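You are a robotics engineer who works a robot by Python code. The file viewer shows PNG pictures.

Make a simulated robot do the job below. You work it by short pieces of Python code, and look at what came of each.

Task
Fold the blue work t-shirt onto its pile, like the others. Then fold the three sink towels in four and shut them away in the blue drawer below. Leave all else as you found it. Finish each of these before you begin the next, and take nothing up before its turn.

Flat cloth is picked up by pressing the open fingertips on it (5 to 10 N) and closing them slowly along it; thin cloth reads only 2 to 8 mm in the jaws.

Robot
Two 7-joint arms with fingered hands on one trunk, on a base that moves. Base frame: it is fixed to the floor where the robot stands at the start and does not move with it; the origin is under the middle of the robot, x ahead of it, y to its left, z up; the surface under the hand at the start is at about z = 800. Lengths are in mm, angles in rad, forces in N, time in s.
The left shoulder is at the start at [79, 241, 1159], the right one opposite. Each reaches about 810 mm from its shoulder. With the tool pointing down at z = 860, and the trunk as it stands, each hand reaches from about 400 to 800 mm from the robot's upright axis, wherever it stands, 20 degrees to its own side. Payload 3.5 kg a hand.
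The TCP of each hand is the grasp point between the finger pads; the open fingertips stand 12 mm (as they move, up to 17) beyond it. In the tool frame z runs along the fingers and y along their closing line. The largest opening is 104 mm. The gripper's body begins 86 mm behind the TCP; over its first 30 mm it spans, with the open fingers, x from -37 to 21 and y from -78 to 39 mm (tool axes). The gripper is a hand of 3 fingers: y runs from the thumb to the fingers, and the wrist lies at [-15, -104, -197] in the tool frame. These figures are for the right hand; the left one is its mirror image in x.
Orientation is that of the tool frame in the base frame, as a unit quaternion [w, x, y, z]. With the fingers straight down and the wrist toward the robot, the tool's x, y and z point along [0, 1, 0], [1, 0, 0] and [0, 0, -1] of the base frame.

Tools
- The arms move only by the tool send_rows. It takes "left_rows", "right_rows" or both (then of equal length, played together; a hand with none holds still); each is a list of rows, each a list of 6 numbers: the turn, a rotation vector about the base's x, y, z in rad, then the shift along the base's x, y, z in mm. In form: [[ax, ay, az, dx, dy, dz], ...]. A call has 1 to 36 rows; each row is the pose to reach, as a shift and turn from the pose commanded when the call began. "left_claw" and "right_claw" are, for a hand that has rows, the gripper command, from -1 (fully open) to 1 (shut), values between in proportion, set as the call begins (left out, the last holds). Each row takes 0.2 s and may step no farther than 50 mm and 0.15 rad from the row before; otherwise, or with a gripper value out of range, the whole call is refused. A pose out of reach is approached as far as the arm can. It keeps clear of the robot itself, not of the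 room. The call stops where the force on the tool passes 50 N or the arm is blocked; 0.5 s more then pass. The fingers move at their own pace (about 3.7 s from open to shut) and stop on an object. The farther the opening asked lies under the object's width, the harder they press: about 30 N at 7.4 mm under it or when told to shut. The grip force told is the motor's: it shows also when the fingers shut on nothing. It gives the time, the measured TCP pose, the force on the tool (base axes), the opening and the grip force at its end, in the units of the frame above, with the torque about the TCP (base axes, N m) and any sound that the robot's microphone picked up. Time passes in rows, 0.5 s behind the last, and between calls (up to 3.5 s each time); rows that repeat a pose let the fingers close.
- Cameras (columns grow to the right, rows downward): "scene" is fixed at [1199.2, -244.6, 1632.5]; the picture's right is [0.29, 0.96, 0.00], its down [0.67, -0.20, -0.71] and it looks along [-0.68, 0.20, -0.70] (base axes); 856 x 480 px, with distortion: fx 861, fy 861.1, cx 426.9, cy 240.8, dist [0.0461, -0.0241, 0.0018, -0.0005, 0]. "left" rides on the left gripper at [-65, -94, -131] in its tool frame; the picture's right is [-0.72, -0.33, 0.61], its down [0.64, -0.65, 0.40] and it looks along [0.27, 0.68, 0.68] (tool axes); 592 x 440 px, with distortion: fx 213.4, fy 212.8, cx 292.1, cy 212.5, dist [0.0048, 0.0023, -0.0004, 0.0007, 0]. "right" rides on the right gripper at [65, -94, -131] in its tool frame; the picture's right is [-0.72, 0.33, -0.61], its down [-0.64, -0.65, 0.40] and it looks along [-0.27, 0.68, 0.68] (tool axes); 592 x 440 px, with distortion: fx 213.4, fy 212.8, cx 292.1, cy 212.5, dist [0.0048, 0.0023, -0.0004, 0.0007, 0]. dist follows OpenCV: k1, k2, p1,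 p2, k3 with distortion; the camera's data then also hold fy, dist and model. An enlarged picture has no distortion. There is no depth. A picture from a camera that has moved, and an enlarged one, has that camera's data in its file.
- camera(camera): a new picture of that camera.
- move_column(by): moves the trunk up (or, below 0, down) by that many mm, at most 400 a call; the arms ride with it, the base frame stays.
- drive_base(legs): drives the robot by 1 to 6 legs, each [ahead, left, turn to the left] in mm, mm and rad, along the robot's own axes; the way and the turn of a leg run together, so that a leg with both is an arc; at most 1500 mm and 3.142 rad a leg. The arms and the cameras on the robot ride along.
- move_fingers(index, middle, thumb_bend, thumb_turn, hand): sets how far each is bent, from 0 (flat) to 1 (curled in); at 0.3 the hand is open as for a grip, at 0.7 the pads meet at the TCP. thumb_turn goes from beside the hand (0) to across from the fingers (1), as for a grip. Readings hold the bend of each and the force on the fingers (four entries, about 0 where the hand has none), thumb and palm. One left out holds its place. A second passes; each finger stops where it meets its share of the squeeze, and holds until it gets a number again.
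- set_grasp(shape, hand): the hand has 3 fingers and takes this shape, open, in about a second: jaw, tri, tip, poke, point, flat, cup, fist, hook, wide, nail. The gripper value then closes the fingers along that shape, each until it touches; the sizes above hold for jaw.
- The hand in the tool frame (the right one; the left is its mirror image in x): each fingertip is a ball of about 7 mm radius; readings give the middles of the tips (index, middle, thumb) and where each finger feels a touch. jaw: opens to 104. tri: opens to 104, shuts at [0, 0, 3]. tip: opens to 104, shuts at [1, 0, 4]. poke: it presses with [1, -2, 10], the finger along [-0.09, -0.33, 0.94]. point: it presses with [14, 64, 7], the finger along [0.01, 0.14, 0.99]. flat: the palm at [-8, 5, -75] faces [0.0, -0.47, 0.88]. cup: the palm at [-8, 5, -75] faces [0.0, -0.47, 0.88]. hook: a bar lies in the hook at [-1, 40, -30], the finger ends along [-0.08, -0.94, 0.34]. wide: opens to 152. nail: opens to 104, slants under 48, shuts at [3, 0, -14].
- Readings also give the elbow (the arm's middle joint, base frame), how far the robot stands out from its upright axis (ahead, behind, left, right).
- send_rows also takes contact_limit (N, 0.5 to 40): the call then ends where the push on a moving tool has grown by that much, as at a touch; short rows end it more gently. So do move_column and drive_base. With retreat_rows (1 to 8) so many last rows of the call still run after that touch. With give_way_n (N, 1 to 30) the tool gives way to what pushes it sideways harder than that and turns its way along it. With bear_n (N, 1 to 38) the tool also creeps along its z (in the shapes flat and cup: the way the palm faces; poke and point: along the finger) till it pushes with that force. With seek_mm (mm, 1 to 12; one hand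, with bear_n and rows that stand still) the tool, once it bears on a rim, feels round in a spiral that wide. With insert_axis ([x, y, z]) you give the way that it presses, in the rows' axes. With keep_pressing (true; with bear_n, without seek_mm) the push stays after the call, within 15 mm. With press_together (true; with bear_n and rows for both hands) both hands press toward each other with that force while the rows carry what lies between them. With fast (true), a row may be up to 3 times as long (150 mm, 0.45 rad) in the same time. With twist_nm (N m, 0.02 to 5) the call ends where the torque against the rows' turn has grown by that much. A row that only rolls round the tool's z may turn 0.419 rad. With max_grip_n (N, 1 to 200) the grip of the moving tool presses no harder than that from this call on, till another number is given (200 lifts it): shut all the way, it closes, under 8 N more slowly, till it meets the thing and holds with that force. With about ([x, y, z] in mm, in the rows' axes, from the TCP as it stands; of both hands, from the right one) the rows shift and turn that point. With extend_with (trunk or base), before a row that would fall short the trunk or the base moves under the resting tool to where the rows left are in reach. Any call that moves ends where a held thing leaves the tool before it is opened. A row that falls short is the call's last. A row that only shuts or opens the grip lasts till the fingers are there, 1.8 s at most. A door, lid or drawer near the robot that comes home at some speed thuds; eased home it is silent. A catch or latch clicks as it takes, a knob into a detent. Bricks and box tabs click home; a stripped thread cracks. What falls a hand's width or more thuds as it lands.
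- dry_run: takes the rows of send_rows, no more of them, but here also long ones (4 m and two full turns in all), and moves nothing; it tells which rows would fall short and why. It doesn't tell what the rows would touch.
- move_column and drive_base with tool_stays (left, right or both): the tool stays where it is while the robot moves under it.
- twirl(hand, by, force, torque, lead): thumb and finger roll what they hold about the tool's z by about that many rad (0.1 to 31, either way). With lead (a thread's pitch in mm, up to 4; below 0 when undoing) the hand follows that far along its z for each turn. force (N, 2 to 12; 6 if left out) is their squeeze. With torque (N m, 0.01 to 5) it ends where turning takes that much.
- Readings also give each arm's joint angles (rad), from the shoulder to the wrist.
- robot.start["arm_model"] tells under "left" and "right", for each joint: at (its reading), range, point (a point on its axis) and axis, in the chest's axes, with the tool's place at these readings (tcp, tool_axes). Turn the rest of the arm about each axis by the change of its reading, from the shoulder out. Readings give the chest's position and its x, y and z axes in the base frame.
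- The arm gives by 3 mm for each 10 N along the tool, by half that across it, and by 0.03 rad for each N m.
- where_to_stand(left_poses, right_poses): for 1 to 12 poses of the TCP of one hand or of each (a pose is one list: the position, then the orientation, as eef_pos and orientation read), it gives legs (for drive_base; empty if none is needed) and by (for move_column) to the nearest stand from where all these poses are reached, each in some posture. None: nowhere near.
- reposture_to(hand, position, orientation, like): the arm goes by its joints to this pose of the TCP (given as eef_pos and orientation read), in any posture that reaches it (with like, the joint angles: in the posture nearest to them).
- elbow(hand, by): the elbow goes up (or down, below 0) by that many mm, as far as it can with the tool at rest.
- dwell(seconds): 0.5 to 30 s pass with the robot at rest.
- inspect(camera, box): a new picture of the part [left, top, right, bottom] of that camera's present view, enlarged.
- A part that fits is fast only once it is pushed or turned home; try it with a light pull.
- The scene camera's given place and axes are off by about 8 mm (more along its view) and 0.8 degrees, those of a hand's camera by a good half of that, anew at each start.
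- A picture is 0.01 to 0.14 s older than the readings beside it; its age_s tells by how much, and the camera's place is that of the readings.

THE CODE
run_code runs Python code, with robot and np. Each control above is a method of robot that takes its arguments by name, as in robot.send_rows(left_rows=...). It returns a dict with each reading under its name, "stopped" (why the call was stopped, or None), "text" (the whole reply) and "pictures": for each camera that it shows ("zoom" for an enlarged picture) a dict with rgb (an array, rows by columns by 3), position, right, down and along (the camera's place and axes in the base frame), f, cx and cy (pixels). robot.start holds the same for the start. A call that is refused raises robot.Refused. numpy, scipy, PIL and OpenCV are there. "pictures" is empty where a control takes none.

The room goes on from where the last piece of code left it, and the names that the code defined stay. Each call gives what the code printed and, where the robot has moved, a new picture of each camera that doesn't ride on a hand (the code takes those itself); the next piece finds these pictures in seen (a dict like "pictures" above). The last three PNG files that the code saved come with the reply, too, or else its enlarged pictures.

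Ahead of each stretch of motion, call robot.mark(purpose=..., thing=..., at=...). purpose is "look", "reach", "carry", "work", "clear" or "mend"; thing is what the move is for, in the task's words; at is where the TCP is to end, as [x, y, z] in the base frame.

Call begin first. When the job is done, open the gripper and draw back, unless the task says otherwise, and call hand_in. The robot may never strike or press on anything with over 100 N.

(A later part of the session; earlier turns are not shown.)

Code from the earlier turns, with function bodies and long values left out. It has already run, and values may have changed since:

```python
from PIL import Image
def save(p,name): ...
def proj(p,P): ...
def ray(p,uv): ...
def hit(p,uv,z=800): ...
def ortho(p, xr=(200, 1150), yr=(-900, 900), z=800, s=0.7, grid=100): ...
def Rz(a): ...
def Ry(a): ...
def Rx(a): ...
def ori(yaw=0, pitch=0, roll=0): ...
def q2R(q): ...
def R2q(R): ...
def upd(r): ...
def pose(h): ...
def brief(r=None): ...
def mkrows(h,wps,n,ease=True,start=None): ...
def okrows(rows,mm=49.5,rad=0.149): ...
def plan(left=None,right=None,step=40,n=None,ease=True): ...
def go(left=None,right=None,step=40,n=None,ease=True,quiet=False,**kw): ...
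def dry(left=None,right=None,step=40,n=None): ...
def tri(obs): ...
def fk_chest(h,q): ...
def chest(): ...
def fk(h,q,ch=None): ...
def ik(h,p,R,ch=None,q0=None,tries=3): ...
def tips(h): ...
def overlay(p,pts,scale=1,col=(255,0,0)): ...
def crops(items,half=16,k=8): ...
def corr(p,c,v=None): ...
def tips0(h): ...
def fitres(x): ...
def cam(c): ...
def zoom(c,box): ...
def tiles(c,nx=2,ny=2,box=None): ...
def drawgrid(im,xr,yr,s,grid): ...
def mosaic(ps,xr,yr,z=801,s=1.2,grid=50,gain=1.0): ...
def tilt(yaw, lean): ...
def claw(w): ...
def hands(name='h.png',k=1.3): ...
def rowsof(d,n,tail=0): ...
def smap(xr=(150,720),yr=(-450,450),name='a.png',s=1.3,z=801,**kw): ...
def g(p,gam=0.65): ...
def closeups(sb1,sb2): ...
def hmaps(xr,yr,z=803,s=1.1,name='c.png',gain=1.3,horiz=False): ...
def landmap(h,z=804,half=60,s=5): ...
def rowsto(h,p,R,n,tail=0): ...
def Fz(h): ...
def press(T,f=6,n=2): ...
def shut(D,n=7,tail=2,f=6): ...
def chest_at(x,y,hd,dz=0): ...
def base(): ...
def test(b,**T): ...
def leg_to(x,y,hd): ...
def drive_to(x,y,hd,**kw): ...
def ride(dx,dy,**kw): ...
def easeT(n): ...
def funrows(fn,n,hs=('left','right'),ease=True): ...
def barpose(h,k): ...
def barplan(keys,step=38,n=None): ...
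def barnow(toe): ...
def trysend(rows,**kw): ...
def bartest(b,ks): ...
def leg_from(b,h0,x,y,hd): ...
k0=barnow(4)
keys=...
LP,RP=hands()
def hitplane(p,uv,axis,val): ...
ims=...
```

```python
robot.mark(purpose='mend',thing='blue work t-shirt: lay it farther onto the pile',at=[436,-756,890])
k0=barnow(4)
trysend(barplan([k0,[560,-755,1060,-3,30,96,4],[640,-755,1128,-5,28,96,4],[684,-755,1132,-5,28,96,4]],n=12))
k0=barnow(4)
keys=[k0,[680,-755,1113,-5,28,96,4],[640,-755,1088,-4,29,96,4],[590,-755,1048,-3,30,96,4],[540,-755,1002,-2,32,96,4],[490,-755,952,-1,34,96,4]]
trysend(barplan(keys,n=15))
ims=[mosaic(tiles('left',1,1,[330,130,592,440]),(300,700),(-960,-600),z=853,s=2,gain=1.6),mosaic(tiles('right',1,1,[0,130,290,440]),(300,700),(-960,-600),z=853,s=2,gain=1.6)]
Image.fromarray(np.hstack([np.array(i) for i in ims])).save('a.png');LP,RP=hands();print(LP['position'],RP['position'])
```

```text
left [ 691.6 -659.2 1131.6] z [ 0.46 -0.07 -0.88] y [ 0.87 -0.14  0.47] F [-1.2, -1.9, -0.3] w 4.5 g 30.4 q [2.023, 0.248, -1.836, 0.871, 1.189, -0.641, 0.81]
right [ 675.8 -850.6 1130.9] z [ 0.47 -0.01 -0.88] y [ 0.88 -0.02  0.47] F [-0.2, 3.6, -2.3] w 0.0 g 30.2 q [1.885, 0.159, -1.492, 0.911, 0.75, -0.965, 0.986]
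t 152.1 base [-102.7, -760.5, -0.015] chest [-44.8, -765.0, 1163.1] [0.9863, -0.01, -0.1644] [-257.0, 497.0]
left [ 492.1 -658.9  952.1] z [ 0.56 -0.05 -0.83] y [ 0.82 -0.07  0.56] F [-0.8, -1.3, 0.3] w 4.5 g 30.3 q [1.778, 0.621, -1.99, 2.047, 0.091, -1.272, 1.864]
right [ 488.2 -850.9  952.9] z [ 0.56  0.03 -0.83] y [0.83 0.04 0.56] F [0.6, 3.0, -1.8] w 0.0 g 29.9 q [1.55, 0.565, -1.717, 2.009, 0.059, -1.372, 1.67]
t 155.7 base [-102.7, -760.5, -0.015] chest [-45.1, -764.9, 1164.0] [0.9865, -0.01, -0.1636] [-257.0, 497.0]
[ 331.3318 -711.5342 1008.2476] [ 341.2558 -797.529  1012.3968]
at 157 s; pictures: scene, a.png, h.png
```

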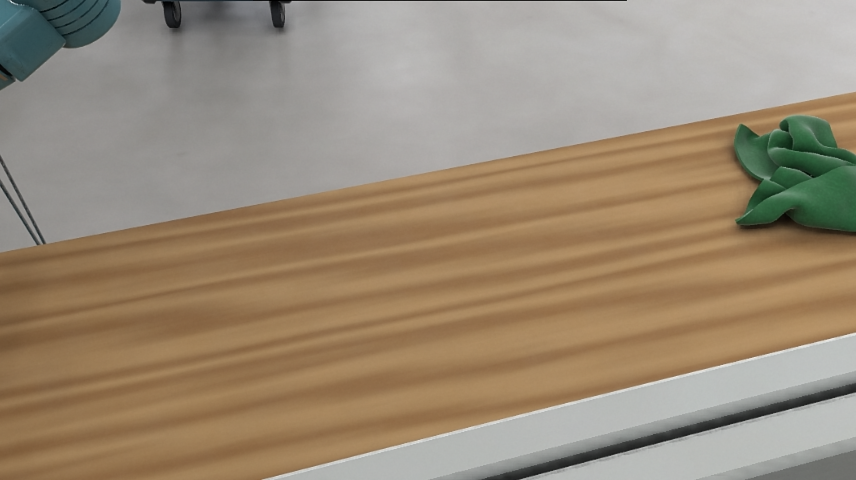

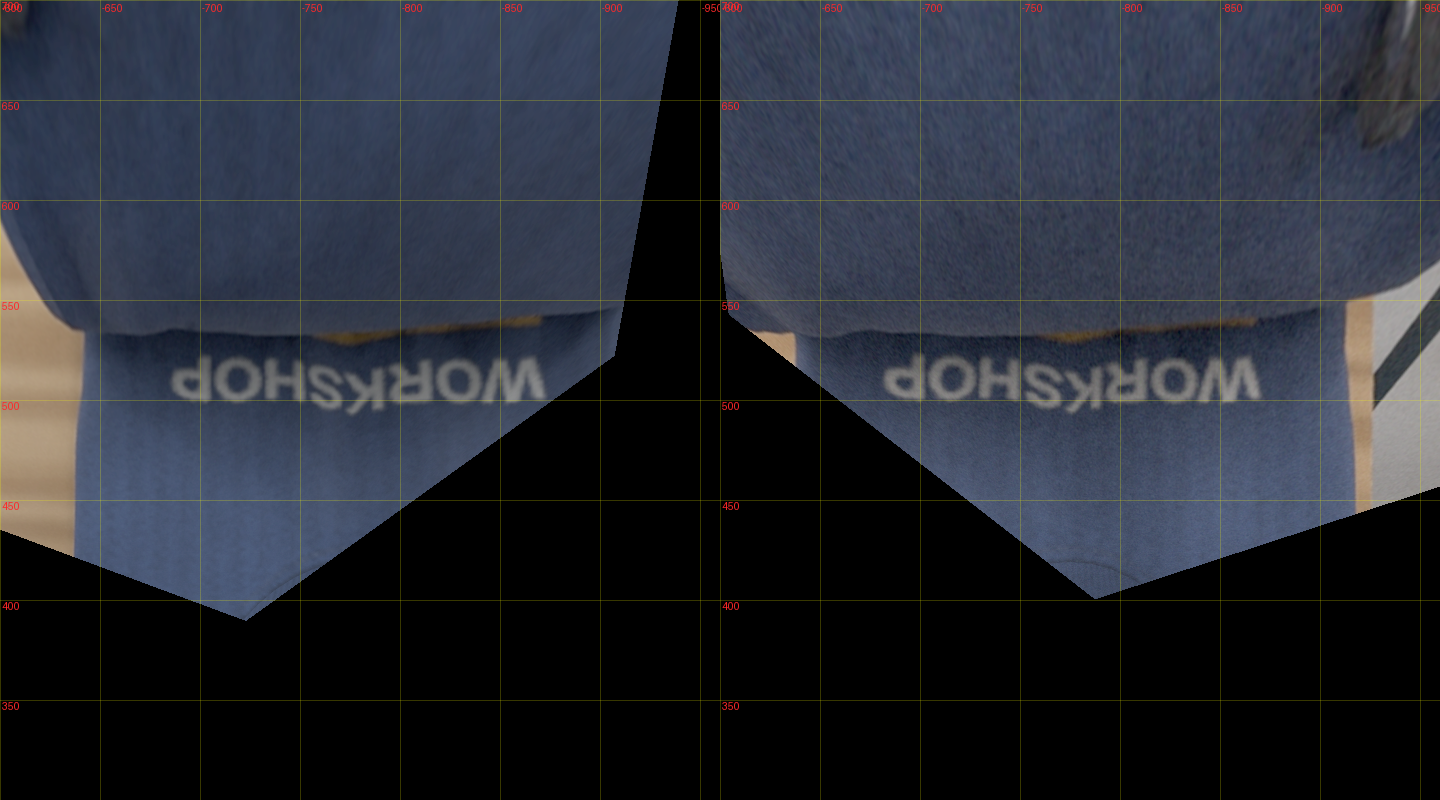

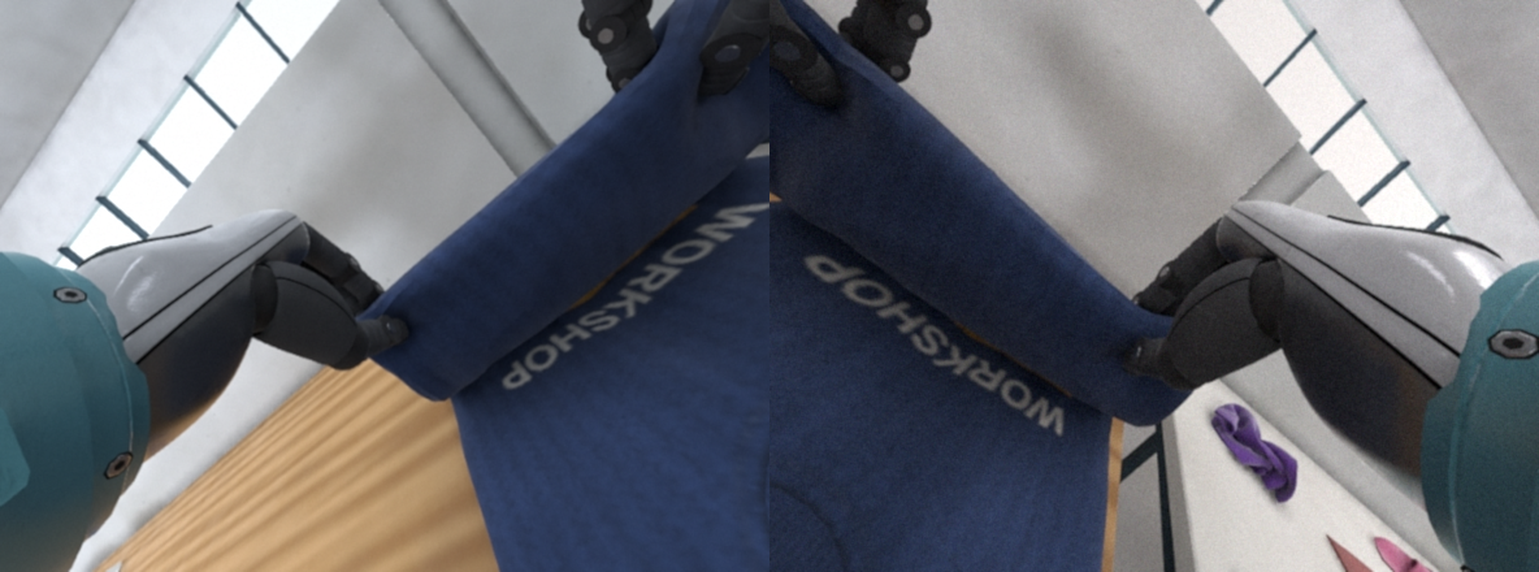

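```python
robot.mark(purpose='carry',thing='blue work t-shirt: onto its pile',at=[436,-756,890])
k0=barnow(4)
trysend(barplan([k0,[460,-756,915,0,38,96,4],[434,-756,888,0,40,96,4]],n=6))
robot.mark(purpose='clear',thing='blue work t-shirt',at=[300,-756,930])
k0=barnow(4)
trysend(barplan([k0,[425,-756,899,0,25,96,4]],n=6),left_claw=claw(42),right_claw=claw(42))
c=zoom('left',[230,20,592,380]);d=zoom('right',[0,20,362,380])
Image.fromarray(np.hstack([g(c),g(d)])).resize((1657,621),Image.LANCZOS).save('b.png');print(tips('left'),tips('right'))
```

```text
left [ 434.7 -660.1  889.4] z [ 0.64 -0.04 -0.77] y [ 0.77 -0.05  0.64] F [-0.1, -0.9, 1.9] w 4.5 g 30.3 q [1.583, 0.576, -2.117, 2.135, -0.243, -1.539, 2.019]
right [ 434.7 -852.3  889.5] z [ 0.64  0.04 -0.76] y [0.76 0.05 0.65] F [2.3, 2.7, 0.1] w 0.0 g 30.2 q [1.37, 0.574, -1.868, 2.091, -0.319, -1.497, 1.812]
t 158.7 base [-102.6, -760.5, -0.015] chest [-44.9, -765.0, 1163.3] [0.9864, -0.01, -0.1642] [-257.0, 497.0]
left [ 424.3 -660.5  897.2] z [ 0.42 -0.02 -0.91] y [ 0.91 -0.06  0.42] F [-0.4, 0.8, 0.6] w 43.2 g 0.1 q [1.705, 0.611, -2.025, 2.183, 0.159, -1.407, 1.894]
right [ 424.6 -853.1  897.8] z [ 0.42  0.03 -0.91] y [0.9  0.07 0.42] F [-0.4, 0.7, -2.0] w 42.2 g 0.1 q [1.473, 0.602, -1.759, 2.143, 0.11, -1.436, 1.681]
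t 161.1 base [-102.7, -760.5, -0.015] chest [-45.2, -765.0, 1163.9] [0.9865, -0.01, -0.1636] [-257.0, 497.0]
[[ 450.437  -668.2451  905.146 ]
 [ 452.1441 -651.8233  905.1636]
 [ 399.6068 -659.3361  882.4958]] [[ 450.711  -844.838   906.1292]
 [ 452.9419 -861.4132  905.5414]
 [ 399.2475 -855.2736  882.5544]]
at 161 s; pictures: scene, b.png
```

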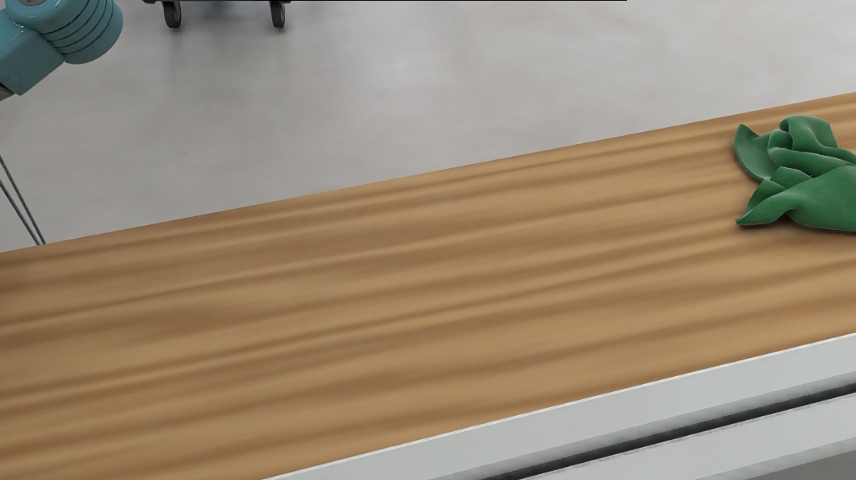

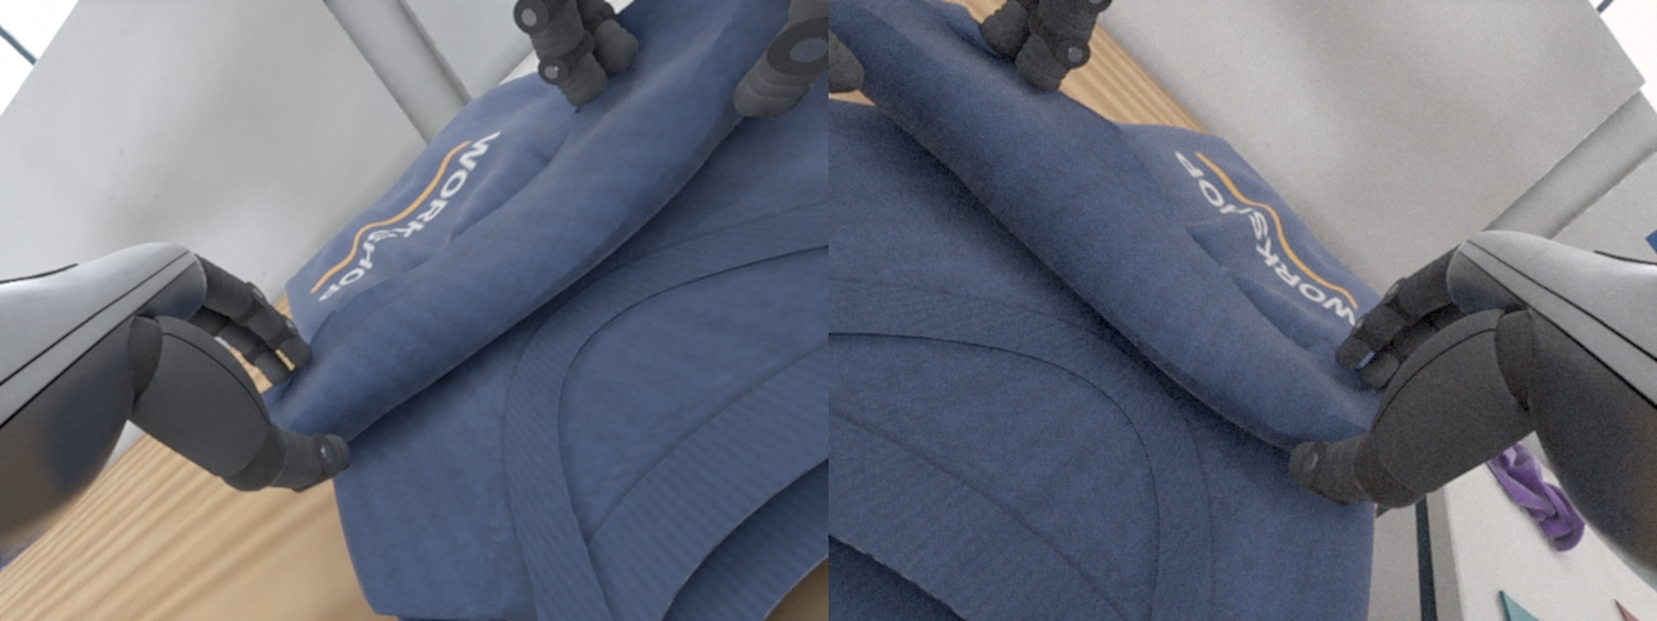

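```python
robot.mark(purpose='work',thing='blue work t-shirt: turn the collar end out flat',at=[455,-762,905])
k0=barnow(4)
trysend(barplan([k0,[415,-758,925,0,15,96,4],[440,-764,950,0,0,96,4]],n=6),left_claw=claw(70),right_claw=claw(70))
c=zoom('left',[230,0,592,400]);d=zoom('right',[0,0,362,400])
Image.fromarray(np.hstack([g(c),g(d)])).resize((1657,621),Image.LANCZOS).save('b.png')
TL,TR=tiles('left',2,2,[230,0,592,440]),tiles('right',2,2,[0,0,362,440])
ims=[mosaic(T,(300,720),(-960,-600),z=885,s=2.2,gain=1.6) for T in (TL,TR)]
Image.fromarray(np.hstack([np.array(i) for i in ims])).save('a.png')
```

```text
left [ 440.4 -667.8  949.9] z [ 0. -0. -1.] y [ 1.   -0.07  0.  ] F [-0.2, 1.4, 1.6] w 68.5 g 0.0 q [1.93, 0.572, -1.845, 1.925, 1.007, -1.216, 1.454]
right [ 439.9 -859.8  950.5] z [-0. -0. -1.] y [ 1.    0.07 -0.  ] F [-0.2, 0.4, 0.3] w 70.4 g 0.1 q [1.688, 0.562, -1.546, 1.899, 0.913, -1.393, 1.306]
t 163.0 base [-102.7, -760.5, -0.015] chest [-44.4, -765.0, 1161.9] [0.9862, -0.01, -0.1655] [-257.0, 497.0]
at 163 s; pictures: scene, b.png, a.png
```

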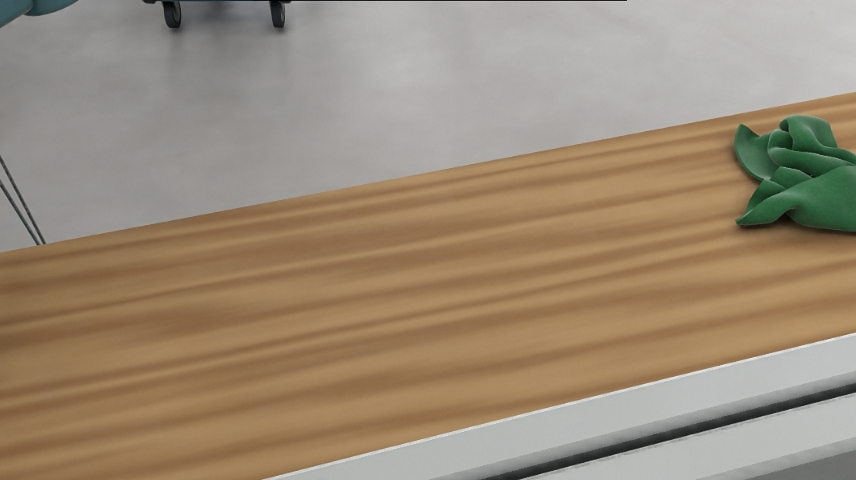

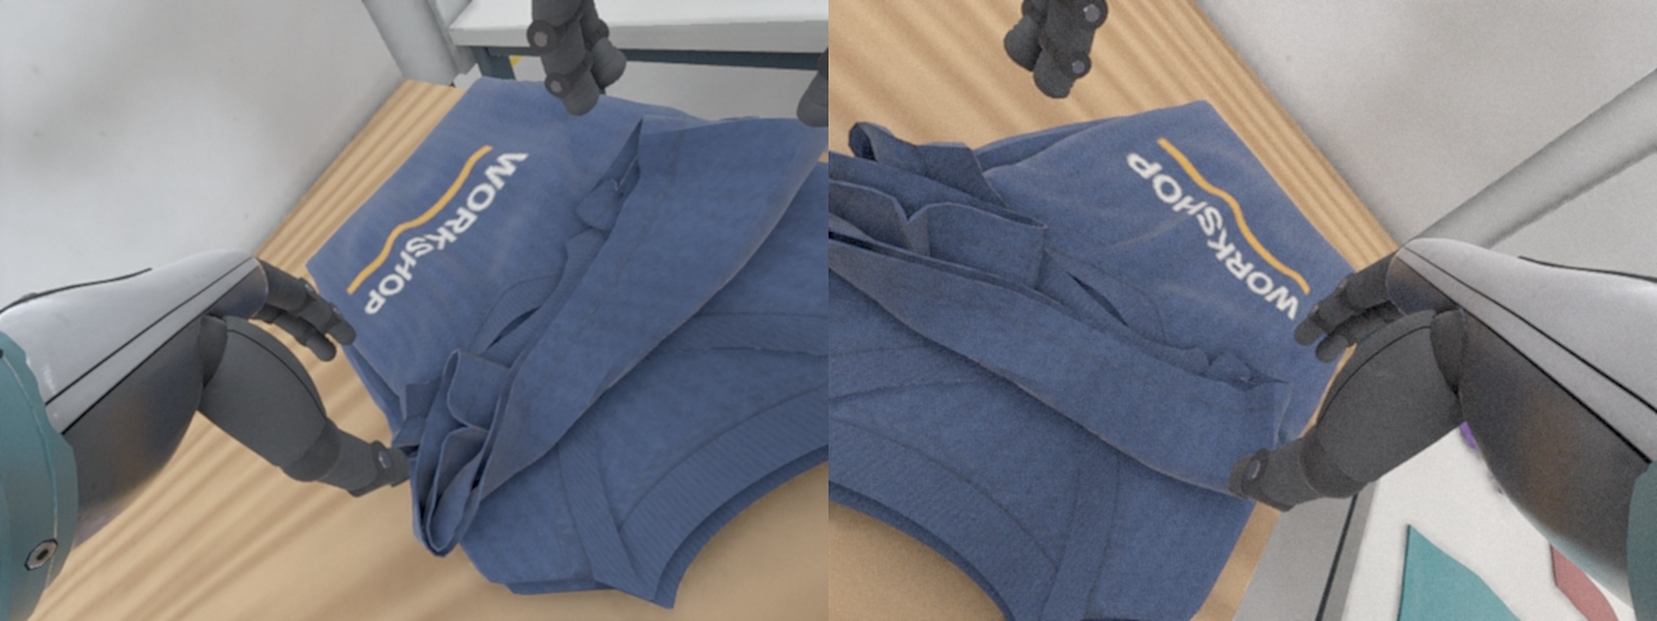

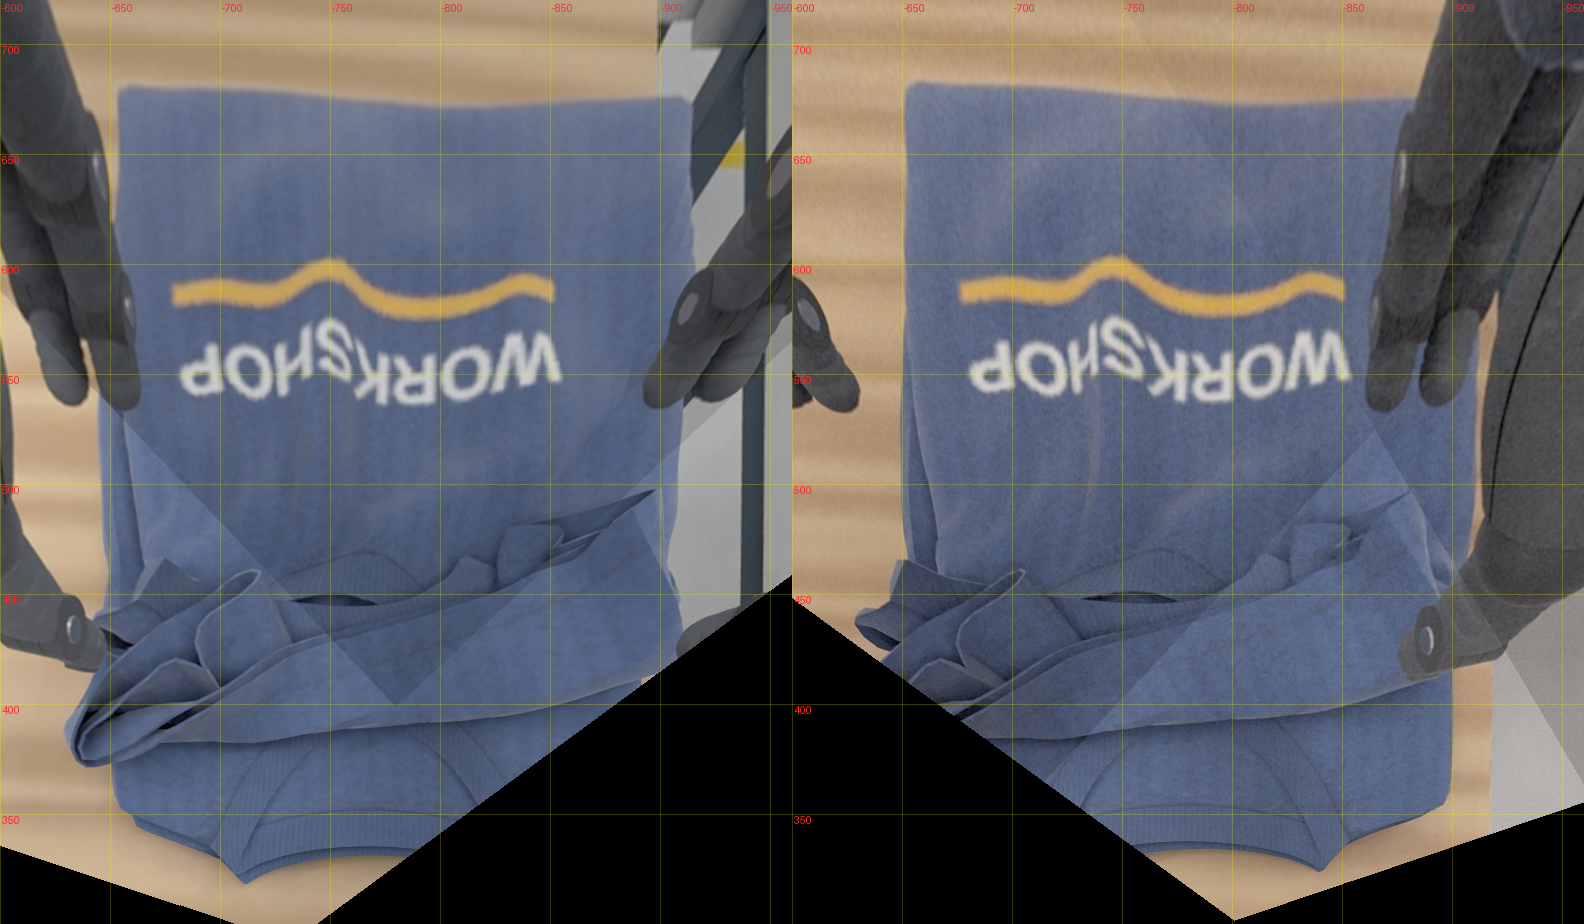

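```python
k0=barnow(4)
trysend(barplan([k0,[458,-769,945,0,-20,95,4],[454,-769,921,0,-25,95,4]],n=6))
k0=barnow(4)
trysend(barplan([k0,[410,-769,921,0,-25,95,4],[370,-769,918,0,-25,95,4]],n=7))
def pilelook(z=885):
    c=zoom('left',[230,0,592,400]);d=zoom('right',[0,0,362,400])
    Image.fromarray(np.hstack([g(c),g(d)])).resize((1657,621),Image.LANCZOS).save('b.png')
    TL,TR=tiles('left',2,2,[230,0,592,440]),tiles('right',2,2,[0,0,362,440])
    ims=[mosaic(T,(280,720),(-960,-600),z=z,s=2.0,gain=1.6) for T in (TL,TR)]
    Image.fromarray(np.hstack([np.array(i) for i in ims])).save('a.png')
pilelook()
```

```text
left [ 453.8 -674.2  921. ] z [-0.42  0.02 -0.91] y [ 0.9  -0.07 -0.42] F [-0.2, 0.6, 2.0] w 68.5 g 0.0 q [1.834, 0.375, -1.784, 1.372, 1.531, -1.288, 0.953]
right [ 453.6 -864.5  919.9] z [-0.42 -0.03 -0.91] y [ 0.9   0.06 -0.42] F [0.4, 0.7, 0.8] w 70.4 g 0.0 q [1.651, 0.375, -1.496, 1.354, 1.321, -1.47, 0.904]
t 164.7 base [-102.7, -760.5, -0.015] chest [-45.1, -765.0, 1163.4] [0.9864, -0.01, -0.164] [-257.0, 497.0]
left [ 370.3 -673.9  918.3] z [-0.42  0.03 -0.91] y [ 0.91 -0.06 -0.42] F [0.3, 1.5, 0.6] w 68.5 g 0.0 q [1.888, 0.506, -1.824, 1.803, 1.454, -1.3, 1.258]
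right [ 370.  -863.7  918.6] z [-0.42 -0.03 -0.91] y [ 0.91  0.07 -0.42] F [0.7, 1.2, 0.8] w 70.4 g 0.0 q [1.646, 0.525, -1.517, 1.791, 1.302, -1.517, 1.182]
t 166.4 base [-102.7, -760.5, -0.015] chest [-45.0, -764.9, 1163.2] [0.9864, -0.01, -0.1643] [-257.0, 497.0]
at 167 s; pictures: scene, b.png, a.png
```

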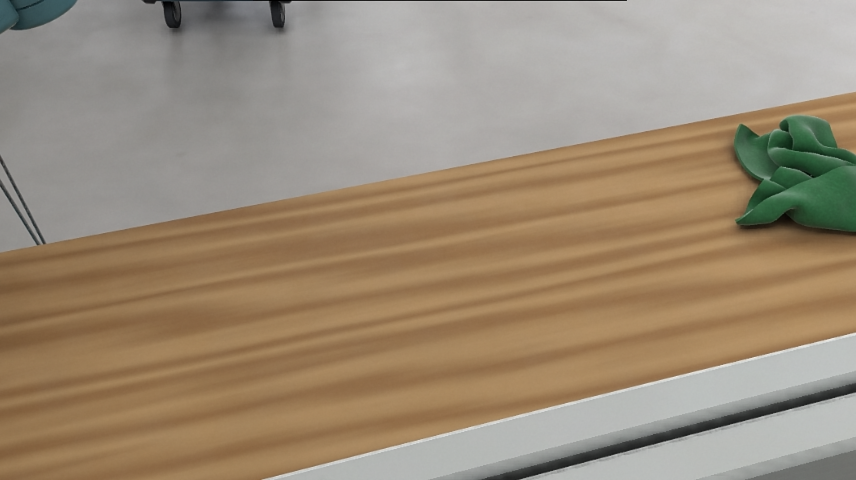

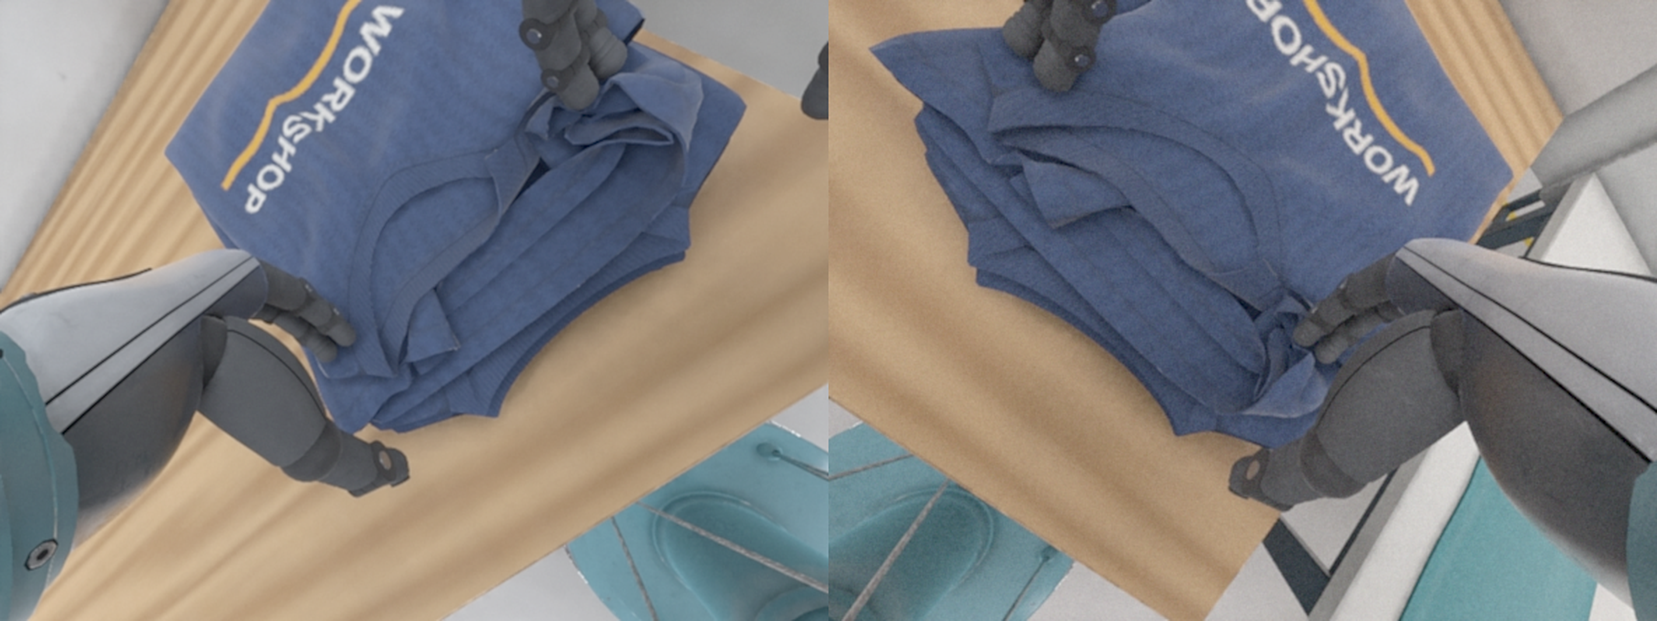

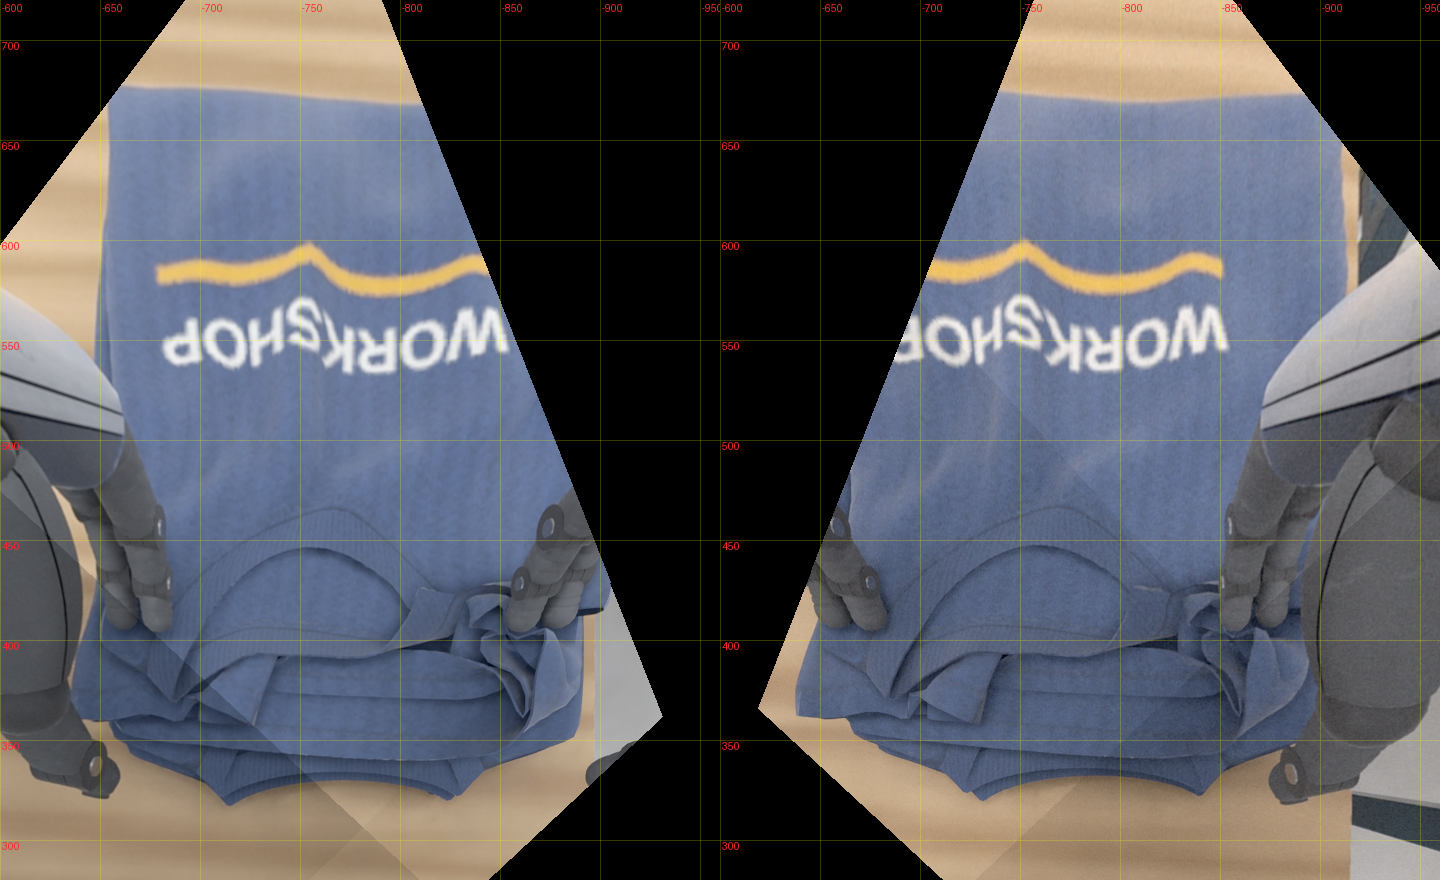

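```python
go([([335,-672,917],None),([305,-670,922],None)],[([335,-866,912],None),([295,-868,908],None)],n=7,quiet=True)
go([([330,-672,985],ori(-4,-10))],[([322,-866,985],ori(4,-10))],n=5)
pilelook(880)
```

```text
left [ 330.3 -672.7  985.5] z [-0.17  0.01 -0.98] y [ 0.98 -0.07 -0.17] F [-0.8, 0.7, 0.4] w 68.5 g 0.1 q [2.051, 0.616, -1.765, 2.201, 1.297, -1.388, 1.567]
right [ 322.3 -865.7  984.7] z [-0.17 -0.01 -0.98] y [ 0.98  0.06 -0.17] F [0.5, 0.6, 0.5] w 70.4 g 0.1 q [1.768, 0.63, -1.464, 2.224, 1.197, -1.623, 1.491]
t 170.1 base [-102.6, -760.5, -0.015] chest [-44.8, -765.1, 1162.9] [0.9863, -0.01, -0.1646] [-257.0, 497.0]
at 170 s; pictures: scene, b.png, a.png
```

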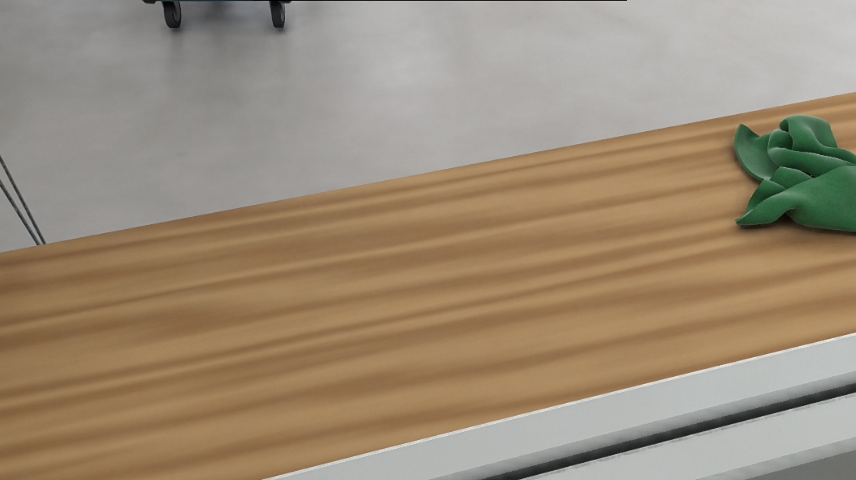

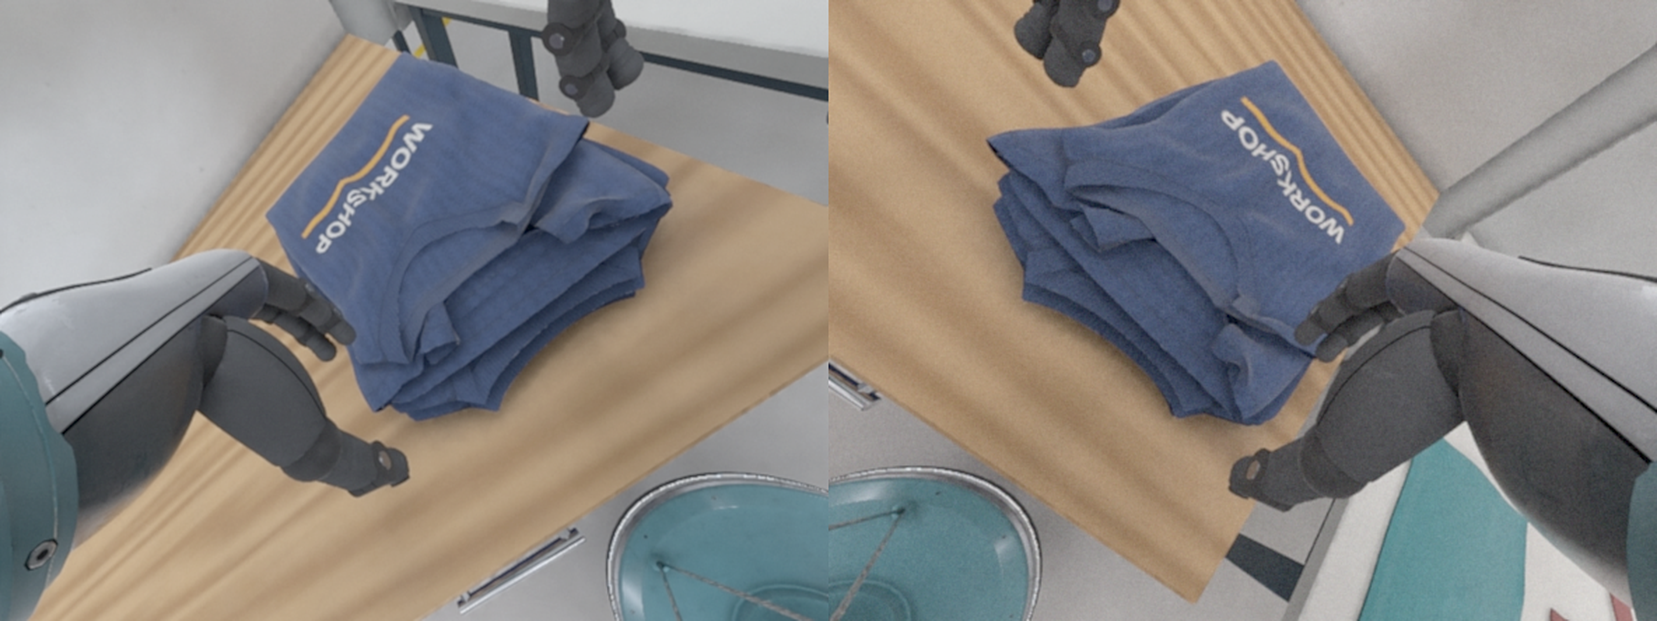

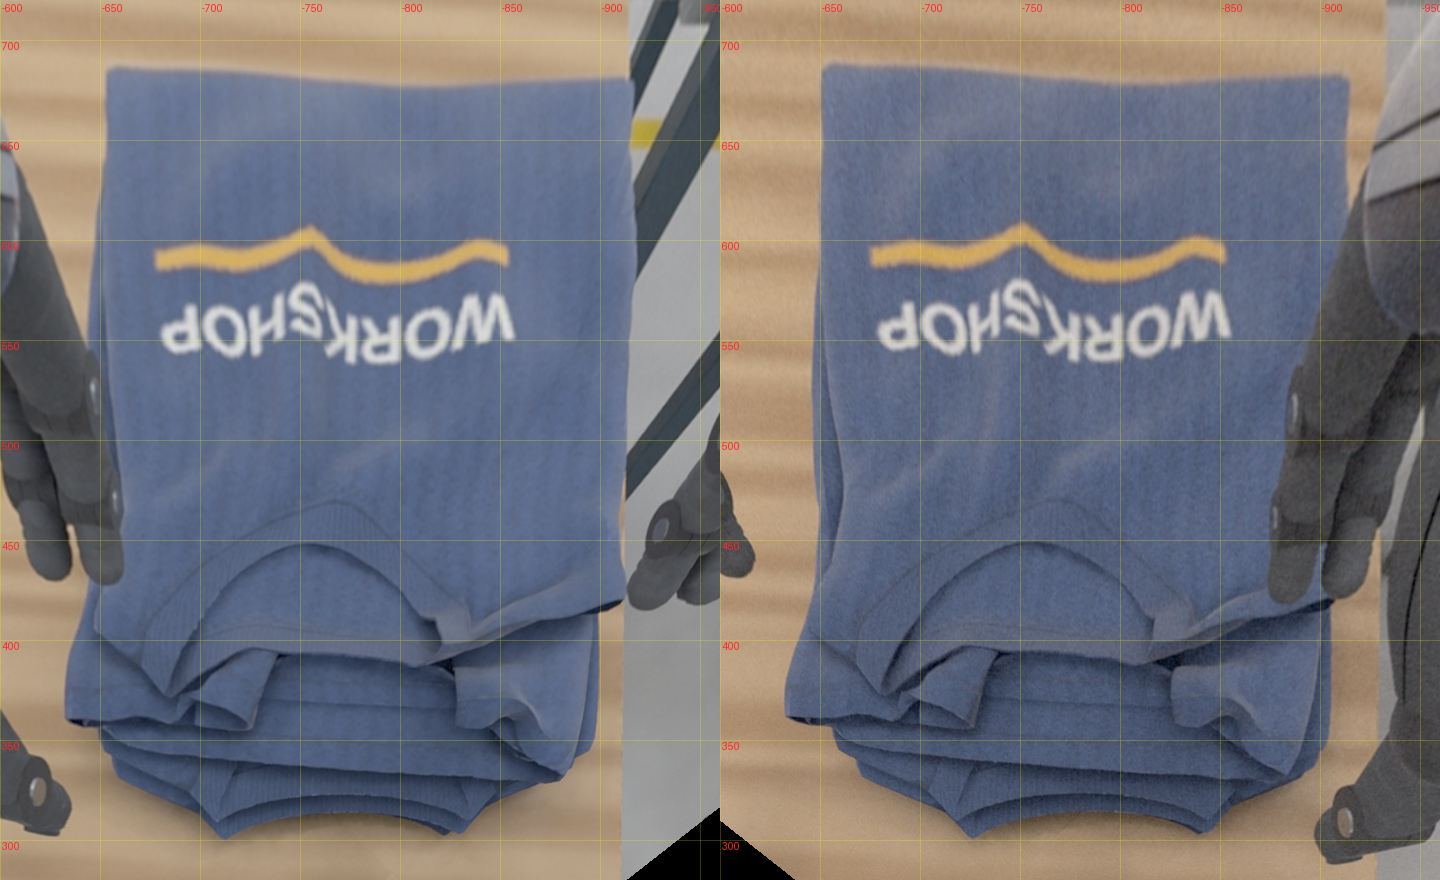

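```python
c=zoom('left',[420,40,580,160]);d=zoom('right',[130,150,290,270])
Image.fromarray(np.hstack([g(c),g(d)])).resize((1776,666),Image.LANCZOS).save('b.png')
```

```text
at 170 s; pictures: b.png
```

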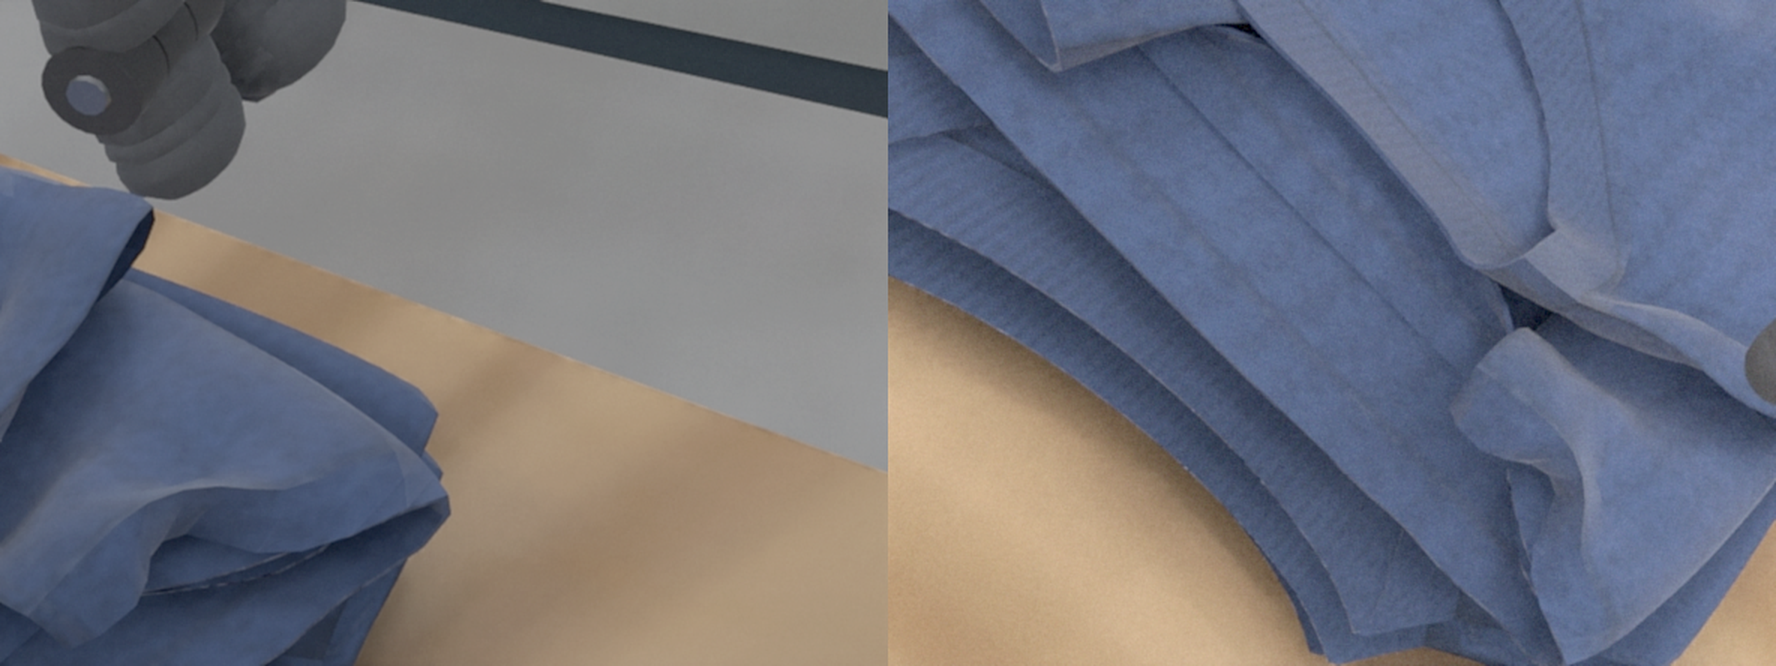

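```python
robot.mark(purpose='work',thing='blue work t-shirt: smooth the top layer toward the collar',at=[375,-760,905])
OL,OR=ori(0,-25,-10),ori(0,-25,10)
go([([400,-686,950],OL),([412,-688,905],OL)],[([400,-840,950],OR),([412,-836,905],OR)],step=30,quiet=True)
go([([372,-690,903],OL)],[([368,-838,903],OR)],n=5)
pilelook(880)
```

```text
left [ 372.6 -689.5  903.3] z [-0.42 -0.18 -0.89] y [ 0.91 -0.   -0.42] F [0.9, 0.5, 1.4] w 69.1 g 0.1 q [1.817, 0.567, -1.805, 1.826, 1.414, -1.171, 1.4]
right [ 367.7 -838.5  903.6] z [-0.42  0.17 -0.89] y [ 0.91  0.   -0.42] F [0.3, 0.7, 0.5] w 70.4 g 0.1 q [1.56, 0.552, -1.48, 1.82, 1.265, -1.407, 1.346]
t 173.4 base [-102.7, -760.5, -0.015] chest [-45.1, -764.8, 1163.9] [0.9865, -0.01, -0.1636] [-257.0, 497.0]
at 173 s; pictures: scene, b.png, a.png
```

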